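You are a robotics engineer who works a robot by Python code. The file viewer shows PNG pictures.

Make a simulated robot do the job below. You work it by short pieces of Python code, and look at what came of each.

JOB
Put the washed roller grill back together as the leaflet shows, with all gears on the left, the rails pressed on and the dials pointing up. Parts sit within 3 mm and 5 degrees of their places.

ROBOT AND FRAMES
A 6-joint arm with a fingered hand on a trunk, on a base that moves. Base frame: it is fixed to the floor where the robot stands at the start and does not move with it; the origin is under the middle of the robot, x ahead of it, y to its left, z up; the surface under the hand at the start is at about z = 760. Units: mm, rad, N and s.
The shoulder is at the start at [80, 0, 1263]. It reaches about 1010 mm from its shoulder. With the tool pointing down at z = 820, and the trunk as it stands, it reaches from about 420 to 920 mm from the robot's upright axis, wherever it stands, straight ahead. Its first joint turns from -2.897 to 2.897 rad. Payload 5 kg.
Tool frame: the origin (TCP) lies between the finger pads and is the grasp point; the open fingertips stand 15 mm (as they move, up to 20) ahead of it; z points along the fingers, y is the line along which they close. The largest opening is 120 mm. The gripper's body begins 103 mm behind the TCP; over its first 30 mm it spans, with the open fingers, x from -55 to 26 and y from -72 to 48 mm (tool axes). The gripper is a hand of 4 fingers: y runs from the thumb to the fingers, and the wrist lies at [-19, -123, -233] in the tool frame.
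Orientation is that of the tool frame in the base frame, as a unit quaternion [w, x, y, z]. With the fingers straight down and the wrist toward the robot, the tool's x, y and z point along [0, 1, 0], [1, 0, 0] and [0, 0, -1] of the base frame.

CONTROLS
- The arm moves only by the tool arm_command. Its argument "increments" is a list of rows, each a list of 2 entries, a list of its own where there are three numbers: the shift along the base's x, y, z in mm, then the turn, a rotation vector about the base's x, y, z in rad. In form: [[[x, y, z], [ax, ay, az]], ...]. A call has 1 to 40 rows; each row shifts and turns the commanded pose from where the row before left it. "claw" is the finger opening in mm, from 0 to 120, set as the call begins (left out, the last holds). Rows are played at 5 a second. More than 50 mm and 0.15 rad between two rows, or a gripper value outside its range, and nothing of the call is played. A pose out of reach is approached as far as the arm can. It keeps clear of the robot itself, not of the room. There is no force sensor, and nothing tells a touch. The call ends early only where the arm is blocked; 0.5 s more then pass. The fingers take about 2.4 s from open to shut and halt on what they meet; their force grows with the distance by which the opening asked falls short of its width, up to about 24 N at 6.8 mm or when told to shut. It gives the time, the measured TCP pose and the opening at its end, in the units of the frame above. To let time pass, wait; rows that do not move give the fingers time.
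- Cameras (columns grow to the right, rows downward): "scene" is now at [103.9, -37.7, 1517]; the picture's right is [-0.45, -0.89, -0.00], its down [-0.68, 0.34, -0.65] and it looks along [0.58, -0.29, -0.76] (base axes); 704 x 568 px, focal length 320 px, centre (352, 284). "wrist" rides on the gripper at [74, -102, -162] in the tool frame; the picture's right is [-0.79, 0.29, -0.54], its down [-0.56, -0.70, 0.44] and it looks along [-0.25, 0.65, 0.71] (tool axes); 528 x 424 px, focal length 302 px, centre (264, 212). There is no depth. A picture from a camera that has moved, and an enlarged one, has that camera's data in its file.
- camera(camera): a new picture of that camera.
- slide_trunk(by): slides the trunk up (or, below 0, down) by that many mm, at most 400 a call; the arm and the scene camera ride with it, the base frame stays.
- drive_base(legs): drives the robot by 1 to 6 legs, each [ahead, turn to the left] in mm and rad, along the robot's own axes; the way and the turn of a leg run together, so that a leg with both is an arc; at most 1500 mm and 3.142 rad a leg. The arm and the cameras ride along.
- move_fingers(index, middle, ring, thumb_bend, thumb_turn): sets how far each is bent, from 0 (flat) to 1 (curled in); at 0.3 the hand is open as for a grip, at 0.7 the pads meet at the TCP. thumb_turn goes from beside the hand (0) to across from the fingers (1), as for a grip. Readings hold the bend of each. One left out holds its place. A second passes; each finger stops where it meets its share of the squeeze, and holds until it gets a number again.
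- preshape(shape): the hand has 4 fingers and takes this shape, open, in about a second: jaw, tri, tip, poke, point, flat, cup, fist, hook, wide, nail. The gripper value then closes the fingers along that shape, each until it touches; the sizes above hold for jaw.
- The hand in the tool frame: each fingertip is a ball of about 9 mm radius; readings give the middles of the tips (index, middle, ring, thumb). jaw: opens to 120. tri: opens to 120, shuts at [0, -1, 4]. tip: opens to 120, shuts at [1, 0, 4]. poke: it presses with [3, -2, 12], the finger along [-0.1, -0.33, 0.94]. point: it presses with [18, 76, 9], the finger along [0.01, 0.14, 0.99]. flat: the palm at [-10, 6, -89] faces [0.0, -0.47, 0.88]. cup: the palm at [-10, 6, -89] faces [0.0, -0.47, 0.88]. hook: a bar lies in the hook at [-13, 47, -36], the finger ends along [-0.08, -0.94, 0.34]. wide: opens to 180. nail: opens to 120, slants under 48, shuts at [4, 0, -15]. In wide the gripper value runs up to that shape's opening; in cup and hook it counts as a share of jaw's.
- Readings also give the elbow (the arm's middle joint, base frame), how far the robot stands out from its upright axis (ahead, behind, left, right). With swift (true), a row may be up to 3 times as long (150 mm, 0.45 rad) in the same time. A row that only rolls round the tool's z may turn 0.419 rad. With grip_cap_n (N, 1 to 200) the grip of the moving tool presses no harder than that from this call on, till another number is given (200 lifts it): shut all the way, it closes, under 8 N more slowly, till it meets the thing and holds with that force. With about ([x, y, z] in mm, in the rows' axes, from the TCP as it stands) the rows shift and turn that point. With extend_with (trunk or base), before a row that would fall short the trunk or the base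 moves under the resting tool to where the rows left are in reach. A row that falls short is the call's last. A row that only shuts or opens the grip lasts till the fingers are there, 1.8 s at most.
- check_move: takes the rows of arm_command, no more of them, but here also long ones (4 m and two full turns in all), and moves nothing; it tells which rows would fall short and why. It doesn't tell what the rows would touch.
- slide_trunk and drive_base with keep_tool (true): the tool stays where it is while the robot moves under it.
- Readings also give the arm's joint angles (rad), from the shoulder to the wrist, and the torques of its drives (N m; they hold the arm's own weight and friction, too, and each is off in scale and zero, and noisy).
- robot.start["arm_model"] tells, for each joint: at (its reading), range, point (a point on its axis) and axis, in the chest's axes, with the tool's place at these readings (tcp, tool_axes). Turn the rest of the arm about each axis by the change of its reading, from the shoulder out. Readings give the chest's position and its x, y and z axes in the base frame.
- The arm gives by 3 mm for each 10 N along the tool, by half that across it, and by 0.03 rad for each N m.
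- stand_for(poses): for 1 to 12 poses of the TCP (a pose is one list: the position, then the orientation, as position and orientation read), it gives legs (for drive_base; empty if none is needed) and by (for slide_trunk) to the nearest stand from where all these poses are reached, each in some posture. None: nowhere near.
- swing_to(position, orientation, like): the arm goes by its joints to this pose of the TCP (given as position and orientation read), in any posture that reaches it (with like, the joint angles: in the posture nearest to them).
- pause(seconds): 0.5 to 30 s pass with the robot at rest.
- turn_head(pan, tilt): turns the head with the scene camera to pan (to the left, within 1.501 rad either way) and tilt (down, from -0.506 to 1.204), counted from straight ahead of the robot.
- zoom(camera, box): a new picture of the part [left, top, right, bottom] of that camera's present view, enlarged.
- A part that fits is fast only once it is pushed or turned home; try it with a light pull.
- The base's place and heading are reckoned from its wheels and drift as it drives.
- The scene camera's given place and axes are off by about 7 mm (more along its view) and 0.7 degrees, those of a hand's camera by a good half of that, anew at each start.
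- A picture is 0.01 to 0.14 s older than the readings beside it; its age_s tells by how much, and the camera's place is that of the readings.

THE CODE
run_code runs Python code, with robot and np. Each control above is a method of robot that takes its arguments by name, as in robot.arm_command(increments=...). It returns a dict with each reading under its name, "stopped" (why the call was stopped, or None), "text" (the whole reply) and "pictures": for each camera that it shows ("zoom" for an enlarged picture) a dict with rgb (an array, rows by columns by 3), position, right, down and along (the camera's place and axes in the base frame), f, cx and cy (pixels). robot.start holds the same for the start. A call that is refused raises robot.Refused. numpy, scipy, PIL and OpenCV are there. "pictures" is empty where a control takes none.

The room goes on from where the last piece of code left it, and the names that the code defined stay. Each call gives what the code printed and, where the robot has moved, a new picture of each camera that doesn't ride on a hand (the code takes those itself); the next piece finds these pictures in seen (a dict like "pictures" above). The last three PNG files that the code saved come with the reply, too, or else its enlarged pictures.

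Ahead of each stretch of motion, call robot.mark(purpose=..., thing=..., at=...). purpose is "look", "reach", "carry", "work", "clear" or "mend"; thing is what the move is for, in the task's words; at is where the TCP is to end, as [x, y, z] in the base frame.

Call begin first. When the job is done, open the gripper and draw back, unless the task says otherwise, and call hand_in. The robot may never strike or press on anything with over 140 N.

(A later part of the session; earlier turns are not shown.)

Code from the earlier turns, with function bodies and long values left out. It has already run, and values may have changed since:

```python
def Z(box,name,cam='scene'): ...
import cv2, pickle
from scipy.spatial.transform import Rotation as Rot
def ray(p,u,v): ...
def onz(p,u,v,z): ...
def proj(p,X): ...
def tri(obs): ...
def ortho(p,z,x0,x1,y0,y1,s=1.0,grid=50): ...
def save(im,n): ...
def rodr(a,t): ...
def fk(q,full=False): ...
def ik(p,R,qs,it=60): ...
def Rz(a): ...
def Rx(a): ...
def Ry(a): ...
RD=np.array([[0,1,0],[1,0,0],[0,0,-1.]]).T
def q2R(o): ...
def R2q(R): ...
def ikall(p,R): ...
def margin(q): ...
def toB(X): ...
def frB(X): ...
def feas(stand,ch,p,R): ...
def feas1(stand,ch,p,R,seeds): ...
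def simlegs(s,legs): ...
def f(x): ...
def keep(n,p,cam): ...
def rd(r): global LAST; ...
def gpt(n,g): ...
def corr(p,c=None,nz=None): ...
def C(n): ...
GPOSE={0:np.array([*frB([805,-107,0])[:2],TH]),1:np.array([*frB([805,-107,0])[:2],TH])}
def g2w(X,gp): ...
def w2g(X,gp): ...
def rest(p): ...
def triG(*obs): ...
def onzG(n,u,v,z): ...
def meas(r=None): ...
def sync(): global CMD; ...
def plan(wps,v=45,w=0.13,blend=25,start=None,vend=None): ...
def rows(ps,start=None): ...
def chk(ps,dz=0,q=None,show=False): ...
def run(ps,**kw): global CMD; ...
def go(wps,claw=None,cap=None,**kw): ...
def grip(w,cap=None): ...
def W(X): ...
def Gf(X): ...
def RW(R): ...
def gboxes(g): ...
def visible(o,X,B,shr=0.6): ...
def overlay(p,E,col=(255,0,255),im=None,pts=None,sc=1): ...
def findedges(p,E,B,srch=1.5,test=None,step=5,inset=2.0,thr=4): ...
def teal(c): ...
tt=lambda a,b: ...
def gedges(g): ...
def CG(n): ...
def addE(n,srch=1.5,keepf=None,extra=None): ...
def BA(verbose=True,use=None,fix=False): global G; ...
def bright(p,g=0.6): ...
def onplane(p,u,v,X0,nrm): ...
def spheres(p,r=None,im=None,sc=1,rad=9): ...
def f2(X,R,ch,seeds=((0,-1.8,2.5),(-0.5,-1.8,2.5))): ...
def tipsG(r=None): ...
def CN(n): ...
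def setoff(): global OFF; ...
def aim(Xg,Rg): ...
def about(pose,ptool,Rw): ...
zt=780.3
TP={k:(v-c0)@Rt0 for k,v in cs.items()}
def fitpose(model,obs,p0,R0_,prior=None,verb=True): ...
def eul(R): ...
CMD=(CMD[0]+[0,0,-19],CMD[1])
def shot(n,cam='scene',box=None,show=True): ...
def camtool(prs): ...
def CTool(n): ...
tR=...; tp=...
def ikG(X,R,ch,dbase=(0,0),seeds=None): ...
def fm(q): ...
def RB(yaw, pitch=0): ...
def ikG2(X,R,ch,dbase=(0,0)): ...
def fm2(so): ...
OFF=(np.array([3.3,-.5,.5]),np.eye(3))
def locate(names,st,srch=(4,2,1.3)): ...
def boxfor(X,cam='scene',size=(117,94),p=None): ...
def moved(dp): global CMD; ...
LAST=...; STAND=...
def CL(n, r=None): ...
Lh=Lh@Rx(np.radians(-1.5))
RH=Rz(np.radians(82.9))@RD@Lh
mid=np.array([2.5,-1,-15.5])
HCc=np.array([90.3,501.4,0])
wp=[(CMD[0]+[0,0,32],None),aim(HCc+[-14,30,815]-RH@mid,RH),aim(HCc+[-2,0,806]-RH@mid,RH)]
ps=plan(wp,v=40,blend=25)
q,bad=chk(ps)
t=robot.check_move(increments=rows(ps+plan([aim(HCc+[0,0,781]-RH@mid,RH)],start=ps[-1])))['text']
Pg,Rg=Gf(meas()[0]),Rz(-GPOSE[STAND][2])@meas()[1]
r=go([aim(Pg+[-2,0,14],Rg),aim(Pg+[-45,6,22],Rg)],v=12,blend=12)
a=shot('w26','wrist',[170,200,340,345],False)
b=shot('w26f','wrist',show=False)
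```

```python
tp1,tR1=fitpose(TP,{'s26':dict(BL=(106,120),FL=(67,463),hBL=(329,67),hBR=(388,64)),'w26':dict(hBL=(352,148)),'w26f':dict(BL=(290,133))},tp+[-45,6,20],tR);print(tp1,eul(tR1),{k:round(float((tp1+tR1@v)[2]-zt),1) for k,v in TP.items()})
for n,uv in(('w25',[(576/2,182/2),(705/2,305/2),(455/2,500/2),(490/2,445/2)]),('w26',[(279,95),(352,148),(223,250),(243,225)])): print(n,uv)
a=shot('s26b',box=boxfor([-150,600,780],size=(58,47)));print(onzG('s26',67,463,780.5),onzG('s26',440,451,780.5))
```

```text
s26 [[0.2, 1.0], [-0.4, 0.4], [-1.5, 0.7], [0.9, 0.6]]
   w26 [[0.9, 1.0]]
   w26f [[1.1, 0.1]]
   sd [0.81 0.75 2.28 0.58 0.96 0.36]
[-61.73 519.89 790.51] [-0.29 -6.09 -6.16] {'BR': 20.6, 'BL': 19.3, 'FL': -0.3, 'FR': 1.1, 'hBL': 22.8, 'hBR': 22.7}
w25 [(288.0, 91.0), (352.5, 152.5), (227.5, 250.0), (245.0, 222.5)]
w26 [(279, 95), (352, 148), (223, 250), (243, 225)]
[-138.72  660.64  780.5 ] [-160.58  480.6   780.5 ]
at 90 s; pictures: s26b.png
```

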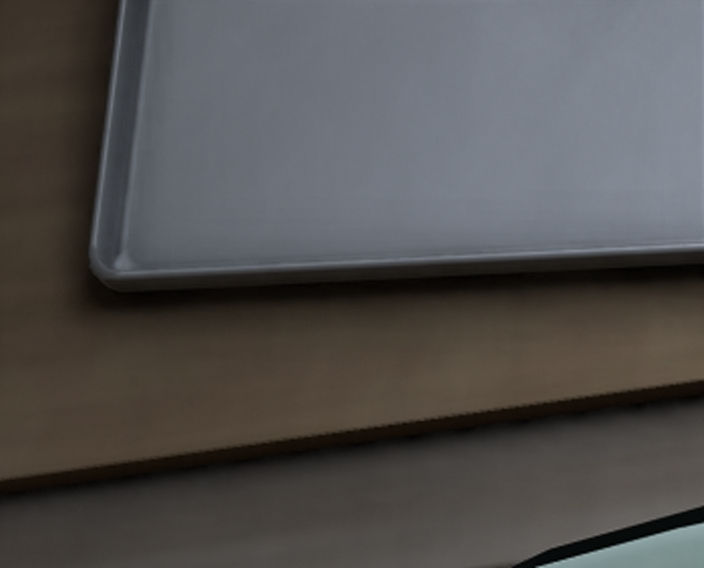

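```python
setoff();Pg,Rg=Gf(meas()[0]),Rz(-GPOSE[STAND][2])@meas()[1]
Cc=np.array([-61.7,520,0]);A0=-6.5
def turnpose(a,cen,dz):
    Rr=Rz(np.radians(a-A0));v=Pg-Cc;return aim(np.array([cen[0],cen[1],0])+Rr@v+[0,0,dz],Rr@Rg)
wp=[turnpose(a,(-61.7-10*(A0-a)/100,520),-8*min(1,(A0-a)/30)) for a in np.linspace(A0,-105,11)[1:]]
wp2=[turnpose(a,(-72-95*t**2,520-25*t**2),-8-2*t) for a,t in zip(np.linspace(-105,-167,8)[1:],np.linspace(0,1,8)[1:])]
ps=plan(wp,v=30,w=0.1,blend=10);q,bad=chk(ps);t=robot.check_move(increments=rows(ps))['text'];print(t)
ps2=plan(wp2,v=25,w=0.1,blend=10,start=ps[-1]);chk(ps2,q=q);chk(ps2,q=q,dz=50)
if not bad and t.startswith('every'):
    r=run(ps);print(tipsG(),r['joint torques'])
    a=shot('w27','wrist',[170,200,340,345],False);b=shot('w27f','wrist',show=False);save(np.hstack([bright(a),bright(b)]),'a')
    shot('s27',box=boxfor([-72,520,780],size=(160,129)))
```

```text
rows 20 bad [] min margin 0.75 max step 0.15 elbow z 1012 q end [-0.18 -0.07  0.    1.73 -0.51 -1.16  0.5 ]
every row is in reach
fingertips at the last pose, as now bent (base frame): [[802.0, 33.0, 794.0], [778.0, 47.0, 850.0], [764.0, 33.0, 863.0], [762.0, 61.0, 794.0]]
rows 13 bad [11, 12] min margin 0.00 max step 0.12 elbow z 1012 q end [-0.58 -0.08  0.    1.75 -0.62 -2.01  1.72]
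rows 13 bad [] min margin 0.07 max step 0.16 elbow z 1062 q end [-0.58 -0.07  0.    1.59 -0.58 -1.94  1.81]
stopped None t 94.4 pos [781.2, 42.3, 779.5] w 27.5 q [-0.168, -0.066, 0.0, 1.735, -0.503, -1.152, 0.487]
  err [ 4.01 -2.14  0.32] [ 1.6 -4.1  2.5] tips [[3.6, 22.8, -13.5], [-11.1, -3.0, -69.3], [-33.3, -5.2, -77.8], [2.5, -26.0, -15.7]]
[[ -73.    408.41  792.68]
 [-100.38  413.56  849.42]
 [-108.18  395.13  862.43]
 [-120.27  420.75  793.38]] [-0.19, 9.64, -0.91, 10.91, -0.87, 1.12, 0.0]
at 94 s; pictures: scene, a.png, s27.png
```

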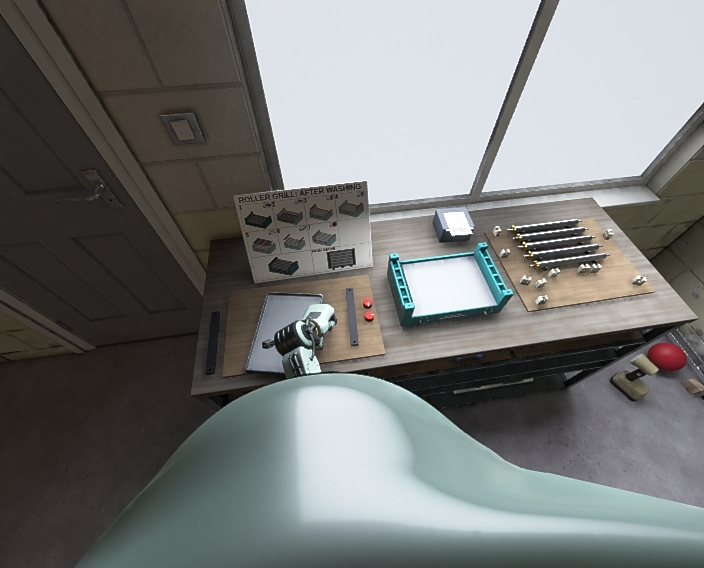

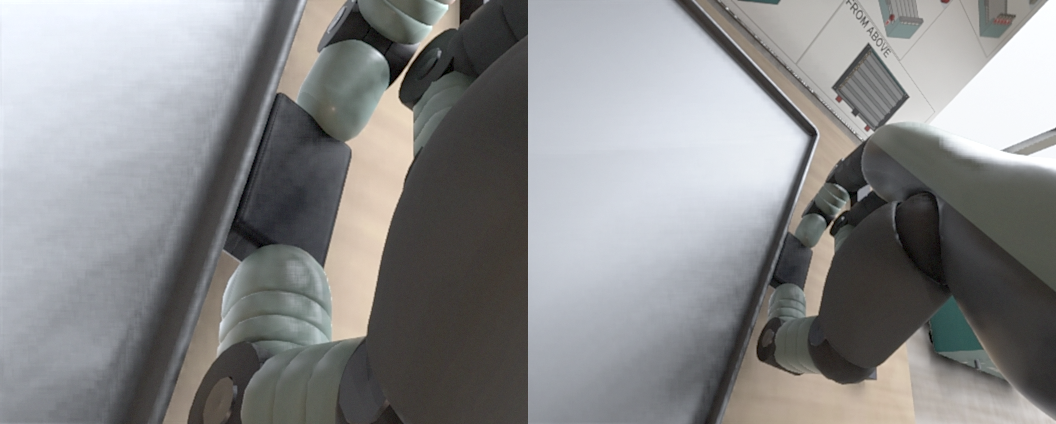

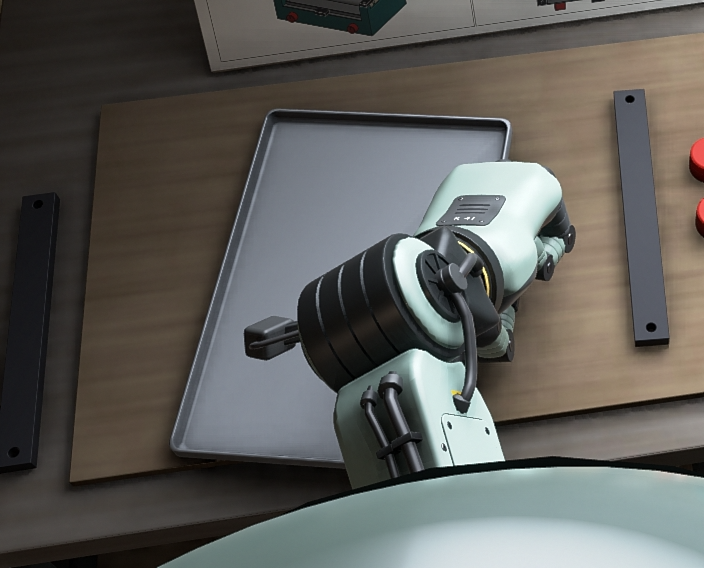

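```python
r=robot.slide_trunk(by=55,keep_tool=True);rd(r);print(meas()[0]-CMD[0],r['chest position']);setoff()
ts=np.linspace(0,1,9)[1:]
wp2=[turnpose(-105-63*t,(-72-91*t**1.6,520-25*t**2),-9-2*t) for t in ts]
ps=plan(wp2,v=25,w=0.1,blend=10);ps+=plan([turnpose(-168,(-163,495),-19.5)],v=5,start=ps[-1]);q,bad=chk(ps);t=robot.check_move(increments=rows(ps))['text'];print(t)
if not bad and t.startswith('every'):
    r=run(ps);print(tipsG(),r['joint torques'])
    a=shot('w28','wrist',[170,200,340,345],False);b=shot('w28f','wrist',show=False);save(np.hstack([bright(a),bright(b)]),'a')
    shot('s28',box=boxfor([-140,500,780],size=(160,129)))
```

```text
stopped None t 96.0 pos [780.0, 41.6, 778.6] w 27.5 q [-0.166, -0.051, 0.0, 1.555, -0.545, -1.011, 0.579]
[ 2.81 -2.84 -0.58] [265.4, 219.8, 1476.9]
rows 18 bad [] min margin 0.07 max step 0.12 elbow z 1068 q end [-0.57 -0.05  0.    1.53 -0.56 -1.91  1.84]
every row is in reach
fingertips at the last pose, as now bent (base frame): [[636.0, 135.0, 785.0], [637.0, 163.0, 841.0], [618.0, 168.0, 854.0], [643.0, 183.0, 785.0]]
stopped None t 99.8 pos [632.3, 157.9, 770.7] w 27.5 q [-0.565, -0.052, 0.0, 1.529, -0.574, -1.906, 1.836]
  err [ 1.97 -3.33  0.42] [-6.7 -8.  -0.6] tips [[3.6, 22.8, -13.5], [-11.1, -3.0, -69.3], [-33.3, -5.2, -77.8], [4.5, -25.8, -15.9]]
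[[-265.37  444.44  783.99]
 [-273.64  471.22  840.64]
 [-293.74  469.91  853.46]
 [-273.59  492.4   784.38]] [-0.42, 8.02, -1.47, 8.37, -1.36, -0.65, 0.14]
at 100 s; pictures: scene, a.png, s28.png
```

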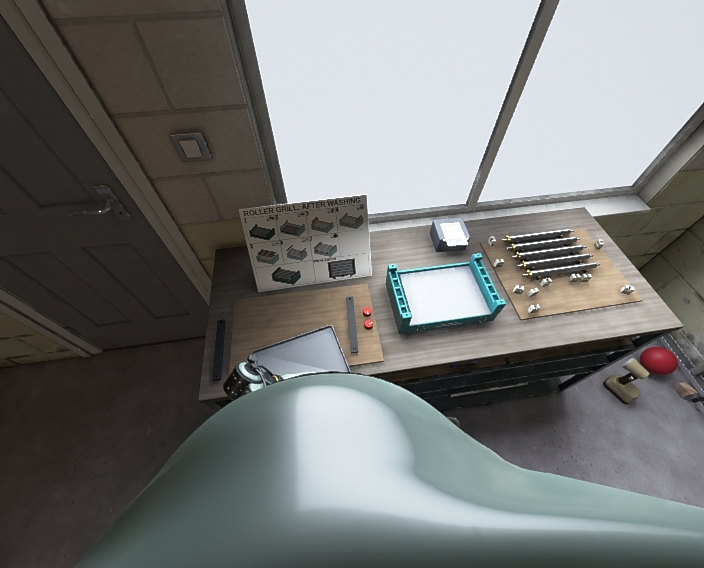

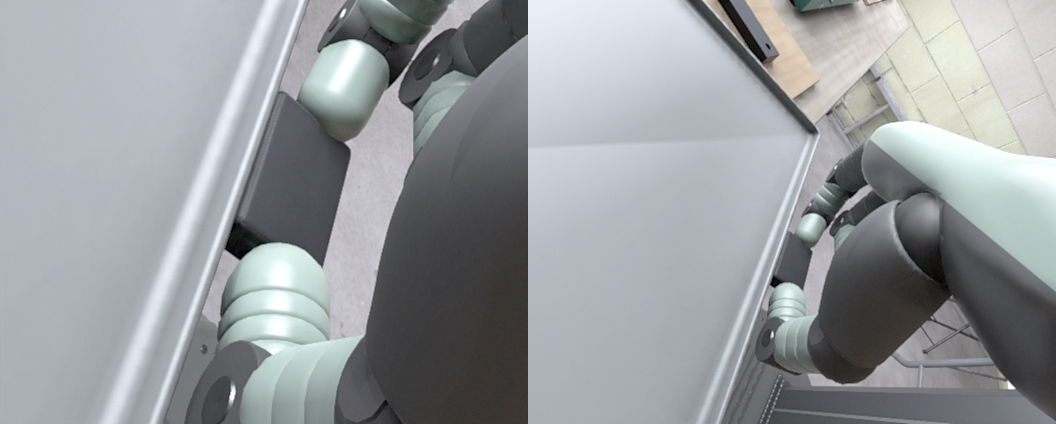

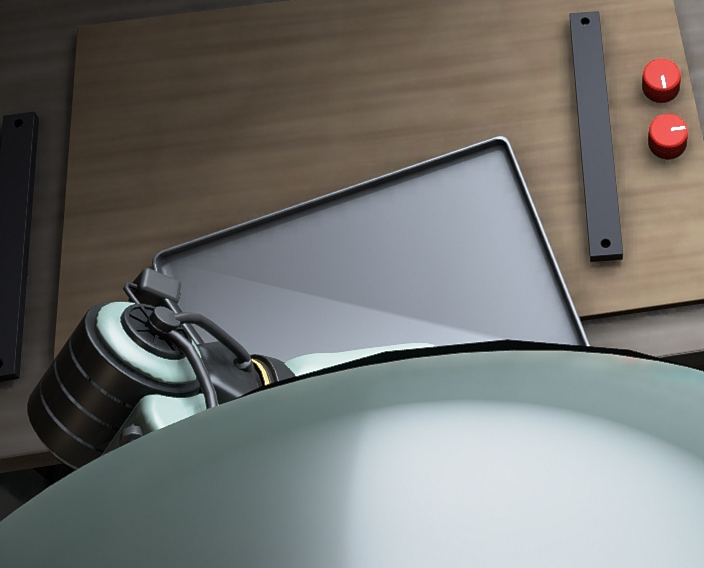

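```python
tp2,tR2=fitpose(TP,{'s28':dict(FL=(505,140),FR=(158,257)),'w28':dict(hBL=(350,148)),'w28f':dict(BL=(290,132))},np.array([-163,495,780.5]),Rz(np.radians(-168)));print(tp2,eul(tR2))
print('mat edge',onzG('s28',586,314,769.5),onzG('s28',700,298,769.5),onzG('s27',72,481,769.5),onzG('s27',700,392,769.5))
```

```text
s28 [[0.6, 0.3], [-0.8, 0.2]]
   w28 [[-0.3, -0.3]]
   w28f [[0.7, 0.1]]
   sd [1.07 1.07 1.09 0.57 0.94 0.31]
[-159.12  489.38  779.22] [   0.19   -2.65 -168.28]
mat edge [-183.78  338.79  769.5 ] [-184.62  256.9   769.5 ] [-181.74  707.4   769.5 ] [-184.72  291.54  769.5 ]
at 100 s; pictures: none, as the robot has not moved
```

```python
robot.mark(purpose='clear',thing='tray',at=Gf(meas()[0]).tolist() and (meas()[0]+[0,0,25]).tolist())
r=run([CMD]*4,claw=46.)
a=shot('w29','wrist',[170,200,340,345],False);b=shot('w29f','wrist',show=False);save(np.hstack([bright(a),bright(b)]),'a')
shot('s29',box=boxfor([-140,500,780],size=(160,129)))
cp=np.array(LAST['chest position']);cR=np.array(LAST['chest axes']).T;print(Gf(cp))
for db in((-150,-6),(-200,-8)):
  for ch in(1300,1350):
    print(db,ch)
    for X,yaw,pit in(([-330,455,775],22,0),([-262,468,775],22,0),([-262,468,775],12,0),([-275,420,835],15,6),([-315,290,835],5,6),([-315,0,830],0,6),([-215,0,828],0,3),([-135,0,828],0,0),([-135,0,828],10,0)): print('   ',X,yaw,fm2([q for q in ikG2(X,RB(yaw,pit),ch,db) if q[5]<0]))
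```

```text
stopped None t 101.5 pos [632.3, 157.9, 770.6] w 45.7 q [-0.565, -0.051, 0.0, 1.527, -0.574, -1.908, 1.838]
  err [ 1.97 -3.33  0.32] [-8.4 -3.8 -0.4] tips [[1.9, 31.7, -15.4], [-10.7, -4.4, -56.5], [-33.2, -9.4, -65.9], [1.3, -32.6, -16.2]]
[-641.75  396.35 1476.9 ]
(-150, -6) 1300
    [-330, 455, 775] 22 0.43(-0.6 0.5 -0.8 2.5)
    [-262, 468, 775] 22 0.37(-0.4 0.4 -0.8 2.6)
    [-262, 468, 775] 12 ---
    [-275, 420, 835] 15 0.37(-0.5 0.4 -0.8 2.6)
    [-315, 290, 835] 5 0.36(-0.5 0.7 -1.0 2.3)
    [-315, 0, 830] 0 0.65(0.1 0.9 -1.4 2.0)
    [-215, 0, 828] 0 0.79(0.2 0.8 -1.2 2.1)
    [-135, 0, 828] 0 0.78(0.3 0.7 -1.1 2.2)
    [-135, 0, 828] 10 0.75(0.4 0.8 -1.3 2.0)
(-150, -6) 1350
    [-330, 455, 775] 22 0.59(-0.5 0.6 -0.7 2.4)
    [-262, 468, 775] 22 0.46(-0.4 0.5 -0.7 2.5)
    [-262, 468, 775] 12 ---
    [-275, 420, 835] 15 0.47(-0.5 0.5 -0.6 2.5)
    [-315, 290, 835] 5 0.51(-0.5 0.8 -0.9 2.1)
    [-315, 0, 830] 0 0.73(0.1 1.0 -1.3 1.8)
    [-215, 0, 828] 0 0.89(0.2 0.9 -1.1 2.0)
    [-135, 0, 828] 0 0.90(0.3 0.8 -1.0 2.1)
    [-135, 0, 828] 10 0.85(0.4 0.9 -1.2 1.9)
(-200, -8) 1300
    [-330, 455, 775] 22 0.44(-0.4 0.5 -0.8 2.6)
    [-262, 468, 775] 22 0.35(-0.3 0.4 -0.8 2.7)
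    [-262, 468, 775] 12 ---
    [-275, 420, 835] 15 0.31(-0.3 0.4 -0.8 2.7)
    [-315, 290, 835] 5 0.43(-0.4 0.6 -0.9 2.4)
    [-315, 0, 830] 0 0.74(0.1 0.9 -1.3 2.0)
    [-215, 0, 828] 0 0.85(0.3 0.8 -1.1 2.2)
    [-135, 0, 828] 0 0.76(0.4 0.7 -1.1 2.2)
    [-135, 0, 828] 10 0.84(0.5 0.8 -1.2 2.0)
(-200, -8) 1350
    [-330, 455, 775] 22 0.54(-0.4 0.5 -0.7 2.5)
    [-262, 468, 775] 22 0.43(-0.2 0.4 -0.7 2.6)
    [-262, 468, 775] 12 ---
    [-275, 420, 835] 15 0.40(-0.3 0.5 -0.7 2.6)
    [-315, 290, 835] 5 0.57(-0.4 0.7 -0.8 2.3)
    [-315, 0, 830] 0 0.83(0.1 1.0 -1.2 1.9)
    [-215, 0, 828] 0 0.97(0.3 0.8 -1.0 2.0)
    [-135, 0, 828] 0 0.88(0.4 0.7 -0.9 2.1)
    [-135, 0, 828] 10 0.94(0.5 0.9 -1.1 1.9)
at 102 s; pictures: scene, a.png, s29.png
```

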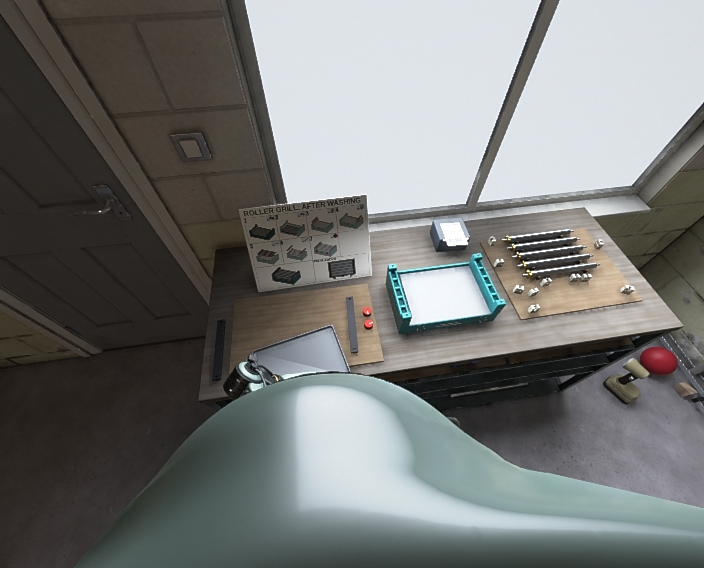

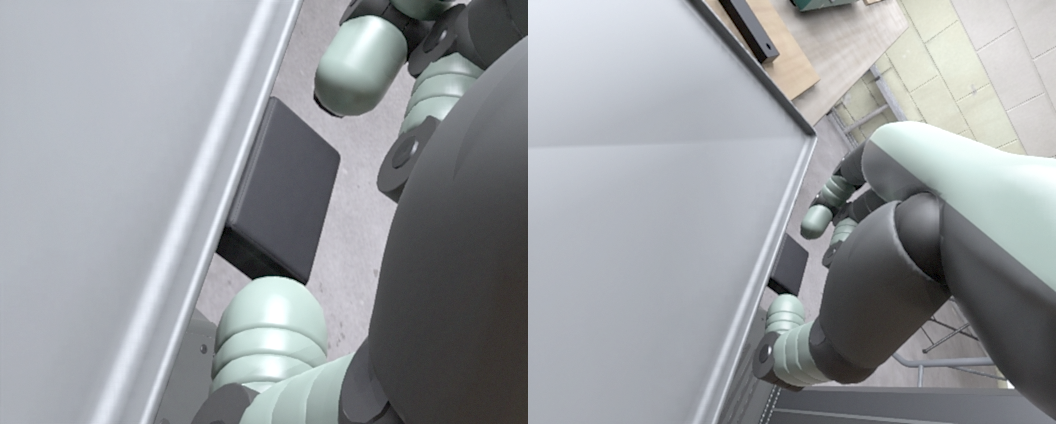

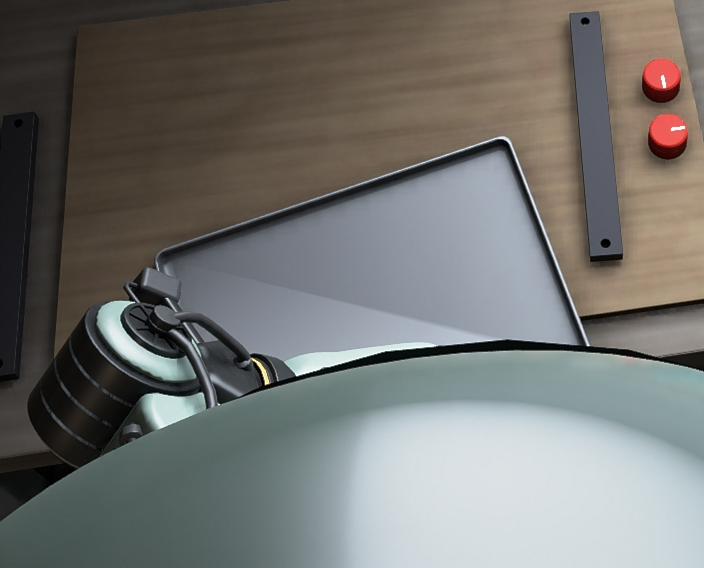

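```python
tp2,tR2=fitpose(TP,{'s29':dict(FL=(505,140),FR=(158,257)),'w29':dict(hBL=(340,157),hBR=(307,283)),'w29f':dict(BL=(288,136))},np.array([-163,495,780.5]),Rz(np.radians(-168)),prior=np.array([20,20,1,.01,.01,.2]));print(tp2,eul(tR2))
ps=plan([(CMD[0]+RW(np.eye(3))@[-25,0,12],None)],v=20);q,bad=chk(ps);t=robot.check_move(increments=rows(ps))['text'];print(t)
def drive(legs,**kw):
    global CMD,STAND
    rb=np.array(LAST['robot x, y, heading']);r=robot.drive_base(legs=legs,**kw);rd(r);ra=np.array(r['robot x, y, heading']);print(rb,ra,r['stands out'])
    GPOSE[STAND+1]=GPOSE[STAND].copy();STAND+=1
    if not kw.get('keep_tool'):
        Rr=Rz(ra[2]-rb[2]);CMD=(np.r_[ra[:2],0]+Rr@(CMD[0]-np.r_[rb[:2],0]),Rr@CMD[1])
    setoff();print('off',OFF[0]);return r
def trunk(by,keep=False):
    global CMD
    r=robot.slide_trunk(by=by,keep_tool=keep);rd(r)
    if not keep: CMD=(CMD[0]+[0,0,by],CMD[1])
    setoff();print('off',OFF[0],r['chest position']);return r
def relocate(tag):
    ns=[tag+'L',tag+'R'];shot(ns[0],box=boxfor([0,150,860]),show=False);shot(ns[1],box=boxfor([0,-150,860]),show=False);locate(ns,STAND,(8,4,2,1.3))
if not bad and t.startswith('every'):
    r=run(ps)
    robot.mark(purpose='reach',thing='tray',at=W([-258,468,775]).tolist())
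    drive([[-265,0]]);relocate('s30');shot('s30T',box=boxfor([-170,490,780],size=(140,113)))
```

```text
s29 [[1.4, 0.1], [-1.5, 0.2]]
   w29 [[0.0, -0.5], [-0.1, 0.4]]
   w29f [[0.5, -0.6]]
   sd [0.6  0.59 0.58 0.33 0.45 0.19]
[-161.51  488.34  779.68] [  -0.22    0.2  -168.13]
rows 4 bad [] min margin 0.04 max step 0.04 elbow z 1068 q end [-0.62 -0.11  0.    1.62 -0.55 -1.97  1.86]
every row is in reach
fingertips at the last pose, as now bent (base frame): [[609.0, 135.0, 798.0], [611.0, 172.0, 840.0], [593.0, 180.0, 854.0], [620.0, 199.0, 797.0]]
stopped None t 102.8 pos [608.4, 167.2, 782.5] w 45.7 q [-0.614, -0.106, 0.0, 1.618, -0.564, -1.963, 1.861]
  err [ 1.53 -2.67  0.22] [-8.6 -5.8 -0.4] tips [[1.9, 31.7, -15.4], [-10.7, -4.4, -56.5], [-32.4, -8.2, -64.9], [1.3, -32.6, -16.2]]
stopped stopped in leg 1: the robot was blocked (the scanner: something stands in the base's way); the commanded pose is now the measured one t 108.9 pos [387.2, 238.6, 782.4] w 45.7 q [-0.613, -0.105, 0.0, 1.618, -0.562, -1.965, 1.857]
[264.3  220.7   -0.32] [ 44.6  292.3   -0.32] [452.0, 296.0, 338.0, 338.0]
off [-0.02 -3.21  0.12]
grill [ 727.02 -372.24] -20.19 n 402 med 0.08
at 109 s; pictures: scene, s30T.png
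```

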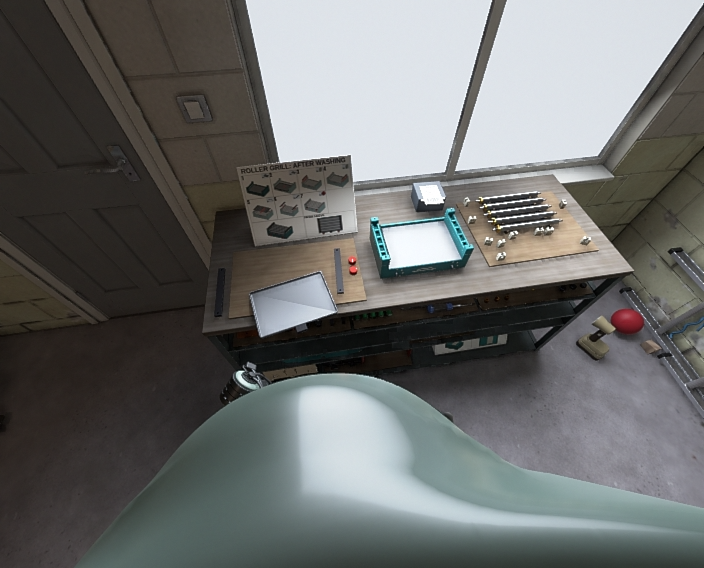

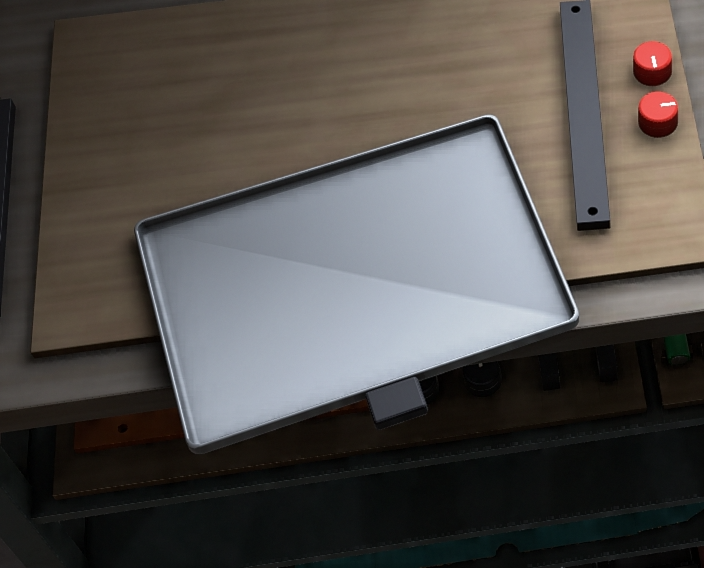

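```python
sync();setoff()
tp2,tR2=fitpose(TP,{'s30T':dict(FL=(494,118),FR=(139,223),BR=(194,446),BL=(575,319),hBL=(425,404),hBR=(376,419))},tp2,tR2,prior=np.array([20,20,.5,.003,.003,.2]));print(tp2,eul(tR2))
HM=tp2+tR2@[101,1,-5.5];print(HM)
cp=np.array(LAST['chest position']);cR=np.array(LAST['chest axes']).T;print(Gf(cp))
for ch in(1320,1360,1400):
  for rel in(10,20):
    print(ch,rel)
    for X,yaw,pit in((HM+[-35,-10,0],12,8),(HM,12,8),([-262,420,835],8,12),([-300,310,835],4,12),([-315,270,835],0,12),([-315,0,830],0,12),([-165,0,828],0,12)): print('   ',np.round(X),yaw,fm2([q for q in ikG2(X,RB(yaw+rel,pit),ch) if q[5]<0]))
```

```text
s30T [[0.2, -1.6], [-1.4, -0.5], [-2.6, -0.9], [2.6, -0.9], [1.0, 0.6], [0.3, 2.3]]
   sd [0.49 0.36 0.49 0.16 0.16 0.15]
[-157.74  488.36  779.2 ] [  -0.19    0.07 -168.46]
[-256.5   467.2   773.57]
[-871.97  388.65 1477.3 ]
1320 10
    [-291.  457.  774.] 12 0.65(-0.3 0.7 -0.6 2.4)
    [-256.  467.  774.] 12 0.58(-0.2 0.6 -0.6 2.4)
    [-262  420  835] 8 0.58(-0.2 0.6 -0.7 2.4)
    [-300  310  835] 4 0.64(-0.3 0.9 -0.9 2.1)
    [-315  270  835] 0 0.64(-0.3 0.9 -0.9 2.1)
    [-315    0  830] 0 0.72(0.2 1.1 -1.3 1.7)
    [-165    0  828] 0 0.92(0.5 1.1 -1.0 1.7)
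1320 20
    [-291.  457.  774.] 12 0.81(-0.2 0.9 -0.8 2.0)
    [-256.  467.  774.] 12 0.88(-0.1 0.9 -0.8 2.1)
    [-262  420  835] 8 0.72(-0.2 0.9 -0.9 2.1)
    [-300  310  835] 4 0.71(-0.2 1.0 -1.1 1.9)
    [-315  270  835] 0 0.70(-0.2 1.0 -1.1 1.9)
    [-315    0  830] 0 0.56(0.4 1.1 -1.4 1.6)
    [-165    0  828] 0 0.64(0.7 1.2 -1.2 1.5)
1360 10
    [-291.  457.  774.] 12 0.80(-0.3 0.8 -0.5 2.2)
    [-256.  467.  774.] 12 0.72(-0.2 0.7 -0.5 2.3)
    [-262  420  835] 8 0.71(-0.2 0.8 -0.6 2.3)
    [-300  310  835] 4 0.77(-0.3 1.0 -0.8 2.0)
    [-315  270  835] 0 0.76(-0.3 1.0 -0.8 2.0)
    [-315    0  830] 0 0.77(0.3 1.1 -1.2 1.6)
    [-165    0  828] 0 0.71(0.5 1.2 -1.0 1.5)
1360 20
    [-291.  457.  774.] 12 0.94(-0.2 1.0 -0.8 1.9)
    [-256.  467.  774.] 12 1.02(-0.1 1.0 -0.7 1.9)
    [-262  420  835] 8 0.84(-0.2 1.0 -0.8 2.0)
    [-300  310  835] 4 0.83(-0.2 1.1 -1.1 1.8)
    [-315  270  835] 0 0.83(-0.2 1.1 -1.1 1.8)
    [-315    0  830] 0 0.61(0.4 1.2 -1.4 1.5)
    [-165    0  828] 0 ---
1400 10
    [-291.  457.  774.] 12 0.93(-0.2 1.0 -0.4 2.0)
    [-256.  467.  774.] 12 0.92(-0.1 0.9 -0.4 2.1)
    [-262  420  835] 8 0.88(-0.2 0.9 -0.5 2.1)
    [-300  310  835] 4 0.90(-0.2 1.1 -0.7 1.8)
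    [-315  270  835] 0 0.90(-0.2 1.1 -0.8 1.8)
    [-315    0  830] 0 0.82(0.3 1.2 -1.2 1.5)
    [-165    0  828] 0 0.24(0.7 1.5 -0.9 1.2)
1400 20
    [-291.  457.  774.] 12 0.98(-0.2 1.1 -0.7 1.7)
    [-256.  467.  774.] 12 1.06(-0.1 1.1 -0.7 1.8)
    [-262  420  835] 8 0.98(-0.2 1.1 -0.8 1.8)
    [-300  310  835] 4 0.97(-0.2 1.1 -1.0 1.7)
    [-315  270  835] 0 0.96(-0.2 1.1 -1.0 1.7)
    [-315    0  830] 0 0.67(0.4 1.2 -1.3 1.3)
    [-165    0  828] 0 ---
at 109 s; pictures: none, as the robot has not moved
```

```python
aT=np.radians(11.7);dT=np.array([np.cos(aT),np.sin(aT),0]);MIDT=np.array([.3,-1,4.])
WM=np.array([-159.5,488.4,0])-95*dT+[0.2,-1,775.5]
RBg=RB(11.7+13,11);pre=WM-RBg@MIDT-42*RB(24.7)[:,2]
DZ=125
ps=plan([aim(pre+[0,0,DZ],RBg)],w=0.14);q,bad=chk(ps);t=robot.check_move(increments=rows(ps))['text'];print(t)
```

```text
rows 19 bad [] min margin 0.06 max step 0.12 elbow z 1068 q end [ 0.14 -0.25  0.    1.65  1.01 -0.58  1.96]
would fall short: row 14, 15 (row 14: the arm would meet the robot's body; short by 6.0 mm and 0.052 rad; another posture of the arm reaches the last pose; with extend_with the robot looks for a place from which the rows are in reach)
fingertips at the last pose, as now bent (base frame): [[597.0, 148.0, 865.0], [549.0, 157.0, 893.0], [538.0, 179.0, 895.0], [584.0, 147.0, 929.0]]
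at 109 s; pictures: scene
```

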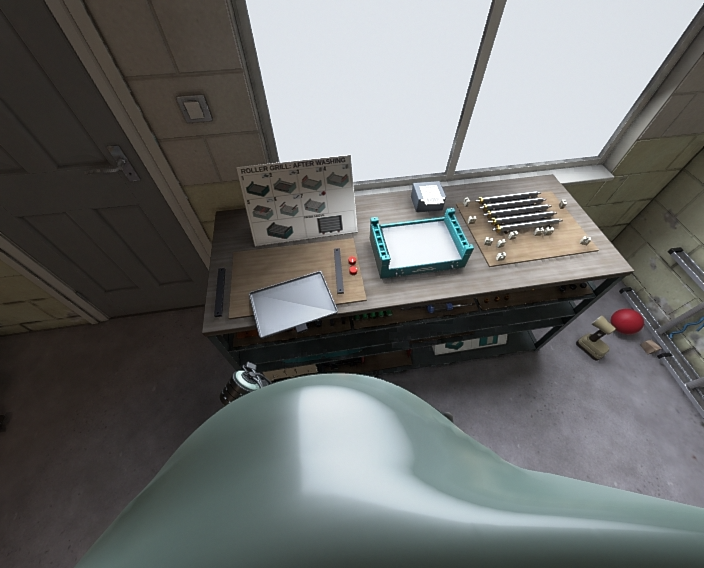

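```python
def interp(a,b,tp_,tr):
    return (a[0]+(b[0]-a[0])*tp_,Rot.from_rotvec(Rot.from_matrix(b[1]@a[1].T).as_rotvec()*tr).as_matrix()@a[1])
def ok(ps,show=True):
    q,bad=chk(ps);t=robot.check_move(increments=rows(ps[:40]))['text'].split('\n')[0]
    if show: print(t)
    return (not bad) and t.startswith('every')
e=aim(pre+[0,0,DZ],RBg)
ps=plan([interp(CMD,e,.85,.55),e],w=0.14,blend=60)
if ok(ps):
    r=run(ps);r=robot.preshape(shape='tri');LAST=r
    trunk(-DZ);print(Gf(meas()[0]),pre);print(tipsG())
    a=shot('w31','wrist',show=False);save(spheres(CN('w31'),im=cv2.resize(bright(a),None,fx=2,fy=2),sc=2),'a');shot('s31',box=boxfor([-200,480,780],size=(140,113)))
```

```text
rows 19 bad [] min margin 0.06 max step 0.13 elbow z 1068 q end [ 0.14 -0.25  0.    1.65  1.01 -0.58  1.96]
every row is in reach
stopped None t 113.1 pos [605.1, 151.8, 899.7] w 45.3 q [0.141, -0.258, 0.0, 1.648, 1.012, -0.579, 1.955]
  err [-1.07  0.88  0.94] [ 1.3 -1.4  2.8] tips [[1.9, 31.7, -15.4], [-10.7, -4.4, -56.5], [-32.4, -8.2, -64.9], [1.3, -32.6, -16.2]]
stopped None t 116.2 pos [605.8, 150.9, 774.0] w 119.6 q [0.143, -0.257, 0.0, 1.648, 1.012, -0.581, 1.953]
off [-0.37 -0.02  0.24] [44.2, 292.9, 1352.9]
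[-294.35  449.15  774.  ] [-294.    449.3   773.76]
[[-274.26  446.44  707.85]
 [-282.62  467.8   706.09]
 [-367.18  451.19  769.52]
 [-304.57  444.52  842.93]]
at 117 s; pictures: scene, a.png, s31.png
```

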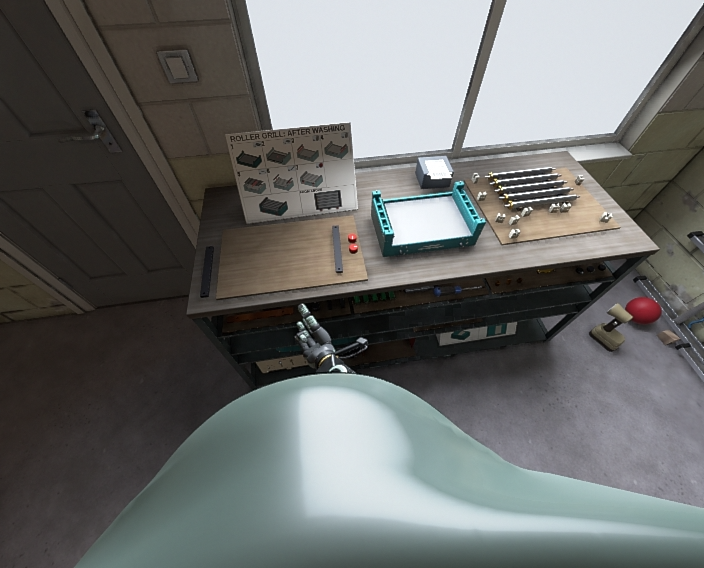

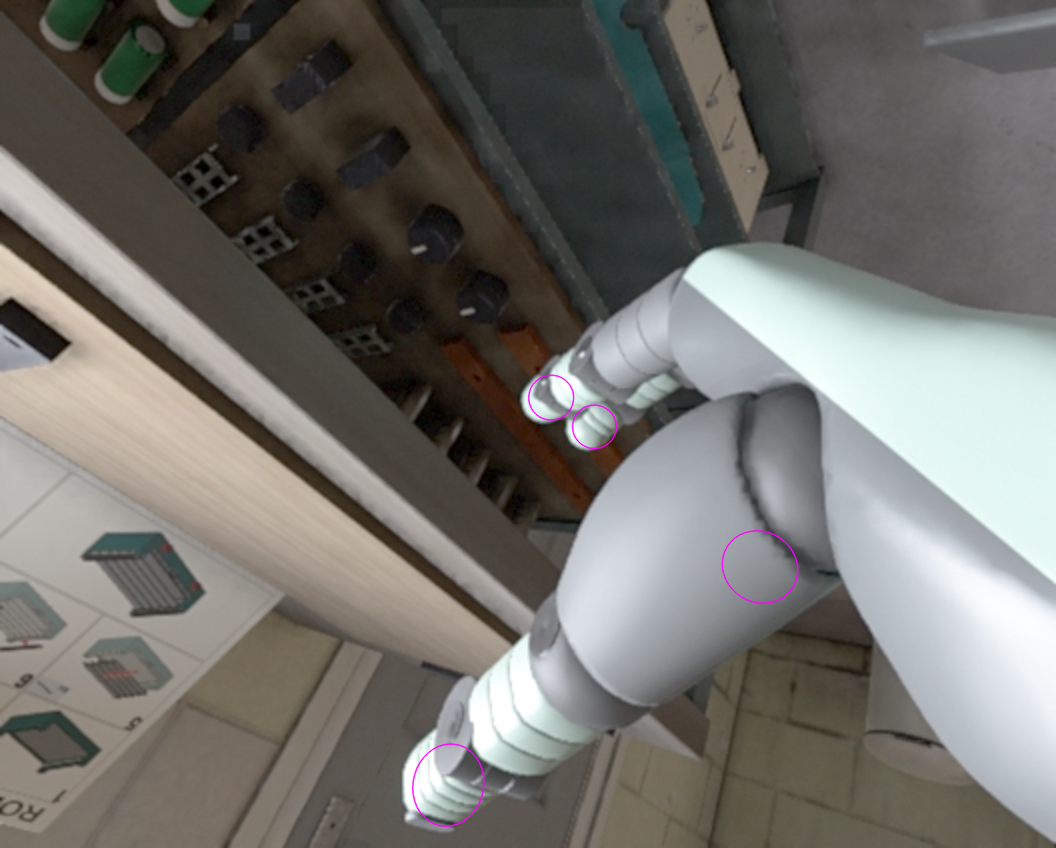

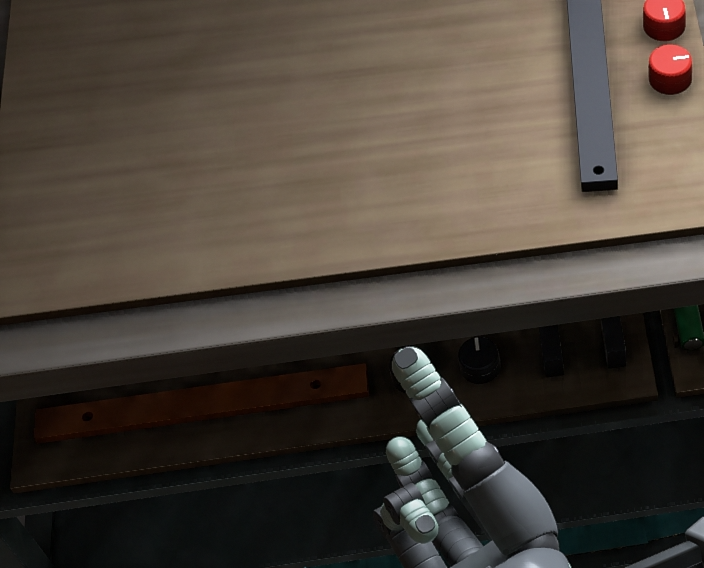

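```python
a=shot('w32','wrist',[388,0,528,112],False);save(cv2.resize(bright(a),None,fx=2,fy=2),'a')
a=shot('s32',box=[200,300,460,420],show=False);save(bright(a),'b')
p=CG('w31');print(p['position']);print([onz(p,u/2,v/2,z).round(0) for u,v in[(928,38),(1056,10),(1010,72),(820,170)] for z in(0,300)])
```

```text
[-423.25  308.58  841.29]
[array([-347.,  658.,    0.]), array([-374.,  533.,  300.]), array([-454.,  678.,    0.]), array([-443.,  546.,  300.]), array([-415.,  726.,    0.]), array([-418.,  577.,  300.]), array([-208.,  776.,    0.]), array([-285.,  610.,  300.])]
at 117 s; pictures: a.png, b.png
```

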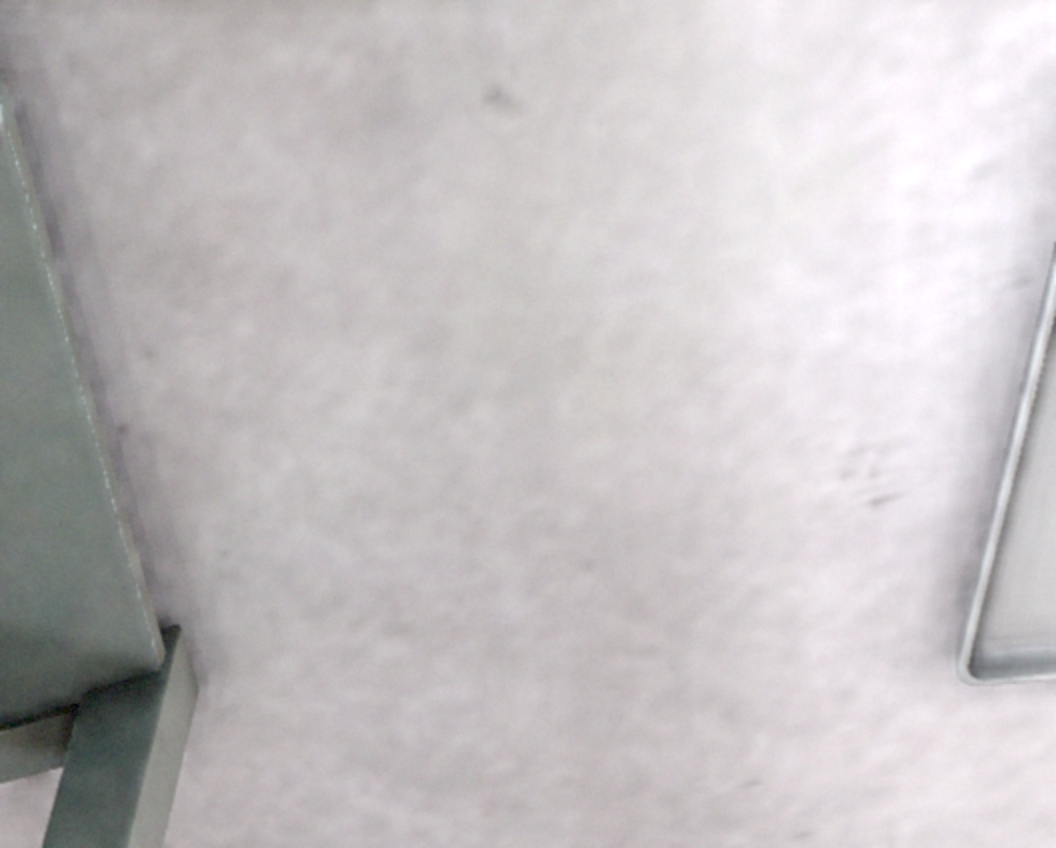

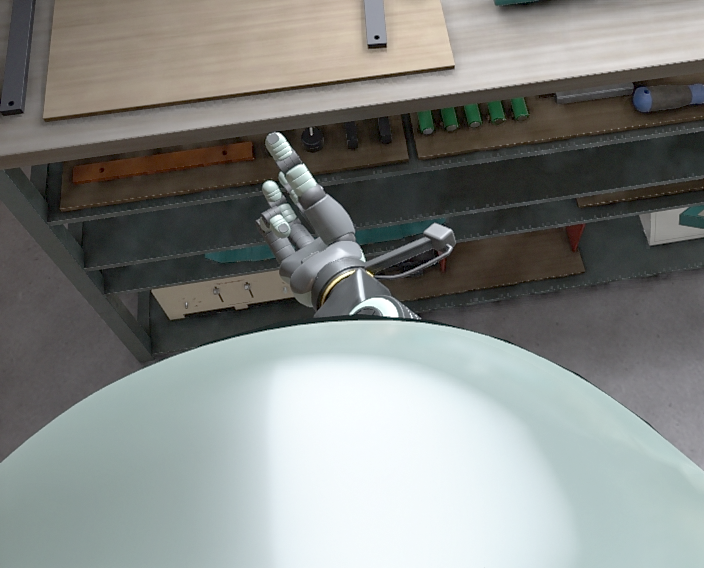

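```python
p=CG('w32');c1=onz(p,483,338,12);c2=onz(p,527,125,12);print(c1,c2)
S=CG(keep('_t',robot.camera(camera='scene')['pictures']['scene'],'scene') and '_t');print(proj(S,np.array([c1,c2,c1+[-150,-100,0]])))
robot.mark(purpose='look',thing='tray',at=meas()[0].tolist())
r=robot.turn_head(pan=0.85,tilt=1.1);LAST=r
```

```text
[-428.88  860.52   12.  ] [-451.99  729.94   12.  ]
[[235.86 437.63]
 [264.93 438.01]
 [258.01 471.05]]
at 119 s; pictures: scene
```

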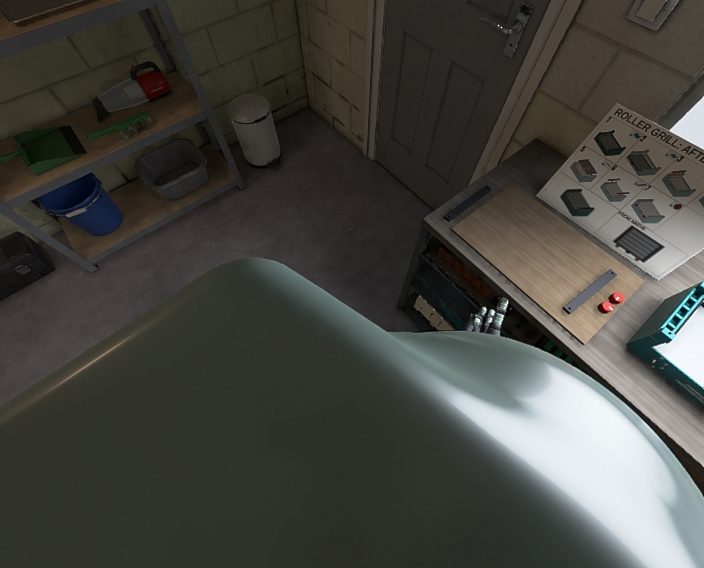

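```python
cp=np.array(LAST['chest position']);cR=np.array(LAST['chest axes']).T
RL=Rz(np.radians(45))@RD@Rx(np.radians(22));print(RL[:,2])
tgt=np.array([-520,660,620]);print(fm2(ikG2(tgt,RL,cp[2])))
e=aim(tgt,RL);m=interp(CMD,e,.4,.35);m=(m[0]+[0,0,15],m[1])
ps=plan([m,e],w=.14,blend=50)
robot.mark(purpose='mend',thing='tray',at=W(tgt).tolist())
if ok(ps):
    r=run(ps);print(r['stands out'])
    a=shot('w33','wrist',show=False);save(cv2.resize(bright(a),None,fx=2,fy=2),'a')
```

```text
[-0.26 -0.26 -0.93]
0.77(-0.0 0.0 -1.2 -0.1)
rows 23 bad [3, 4, 5, 6, 7, 8, 9, 10, 11, 12, 13] min margin 0.00 max step 3.68 elbow z 944 q end [-0.7  -0.05  0.    1.55  0.02 -1.24 -0.06]
would fall short: row 3, 4, 5, 6, 7, 8, 9, 10, 11, 12, 13, 14, 15, 16, 17, 18, 19, 20, 21, 22, 23 (row 3: the arm would meet the robot's body; short by 18.0 mm and 0.14 rad; another posture of the arm reaches the last pose; with extend_with the robot looks for a place from which the rows are in reach)
at 119 s; pictures: scene
```

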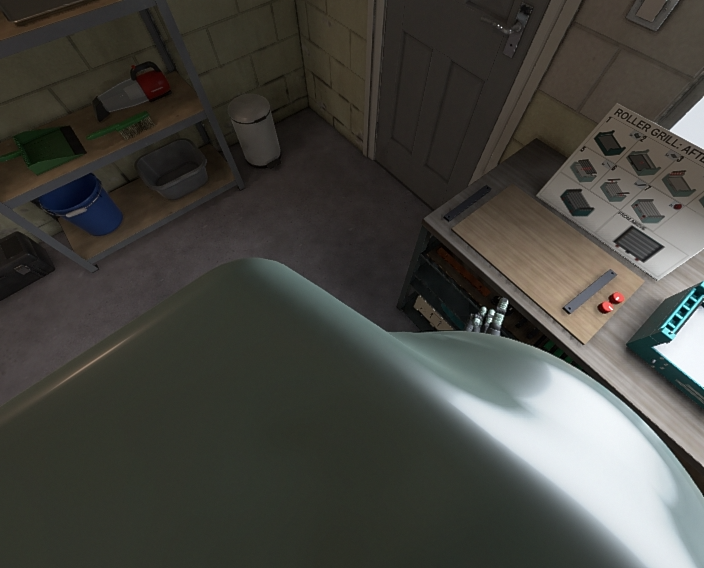

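```python
def jposes(qs,n=12):
    cp=np.array(LAST['chest position']);cR=np.array(LAST['chest axes']).T;out=[]
    for a,b in zip(qs[:-1],qs[1:]):
        for t in np.arange(1,n+1)/n:
            p,R=fk(np.array(a)+(np.array(b)-np.array(a))*t);out.append((cp+cR@p,cR@R))
    return out
def jfix(wp,end=None):   # blend out the model's offset at both ends
    cp=np.array(LAST['chest position']);cR=np.array(LAST['chest axes']).T
    p,R=fk(np.array(LAST['joint angles']));d0=CMD[0]-(cp+cR@p);r0=Rot.from_matrix(CMD[1]@(cR@R).T).as_rotvec()
    d1,r1=(d0,r0) if end is None else (end[0]-wp[-1][0],Rot.from_matrix(end[1]@wp[-1][1].T).as_rotvec())
    n=len(wp);return [(p+d0+(d1-d0)*(i+1)/n,Rot.from_rotvec(r0+(r1-r0)*(i+1)/n).as_matrix()@R) for i,(p,R) in enumerate(wp)]
HP=np.array([[x,y,z] for x in(-60,29) for y in(-80,88) for z in(14,-155)]+[[100,-125,-185],[100,-85,-145],[-19,-123,-233]],float)
def benchclear(ps):
    m=1e9
    for p,R in ps:
        X=Gf(p+HP@R.T);d=np.maximum.reduce([-219-X[:,0],X[:,1]-792,X[:,2]-790]);m=min(m,d.min())
    return m
qa=np.array(LAST['joint angles']);qe=ikG2(tgt,RL,cp[2]);qe=[q for q in qe if q[5]<0][0]
qm=qa+(qe-qa)*np.array([.55,.3,0,.3,.35,.6,.35])
wp=jfix(jposes([qa,qm,qe],6),e);ps=plan(wp,w=.14,blend=15);print(benchclear(ps),benchclear([CMD]))
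if ok(ps) and benchclear(ps)>15:
    r=run(ps);print(r['stands out'])
    a=shot('w33','wrist',show=False);save(cv2.resize(bright(a),None,fx=2,fy=2),'a')
```

```text
37.22021845345728 35.14427580722463
rows 27 bad [] min margin 0.77 max step 0.09 elbow z 944 q end [-0.7  -0.05  0.    1.55  0.02 -1.24 -0.06]
every row is in reach
stopped None t 124.6 pos [467.6, 427.5, 619.5] w 118.7 q [-0.7, -0.042, 0.0, 1.543, 0.012, -1.246, -0.054]
  err [ 0.43  0.8  -0.26] [-2.1  3.4 -4.3] tips [[11.2, 62.9, 6.2], [-12.0, 70.2, 5.0], [-32.4, -8.2, -64.9], [-0.1, -69.8, 2.3]]
[454.0, 296.0, 338.0, 338.0]
at 125 s; pictures: scene, a.png
```

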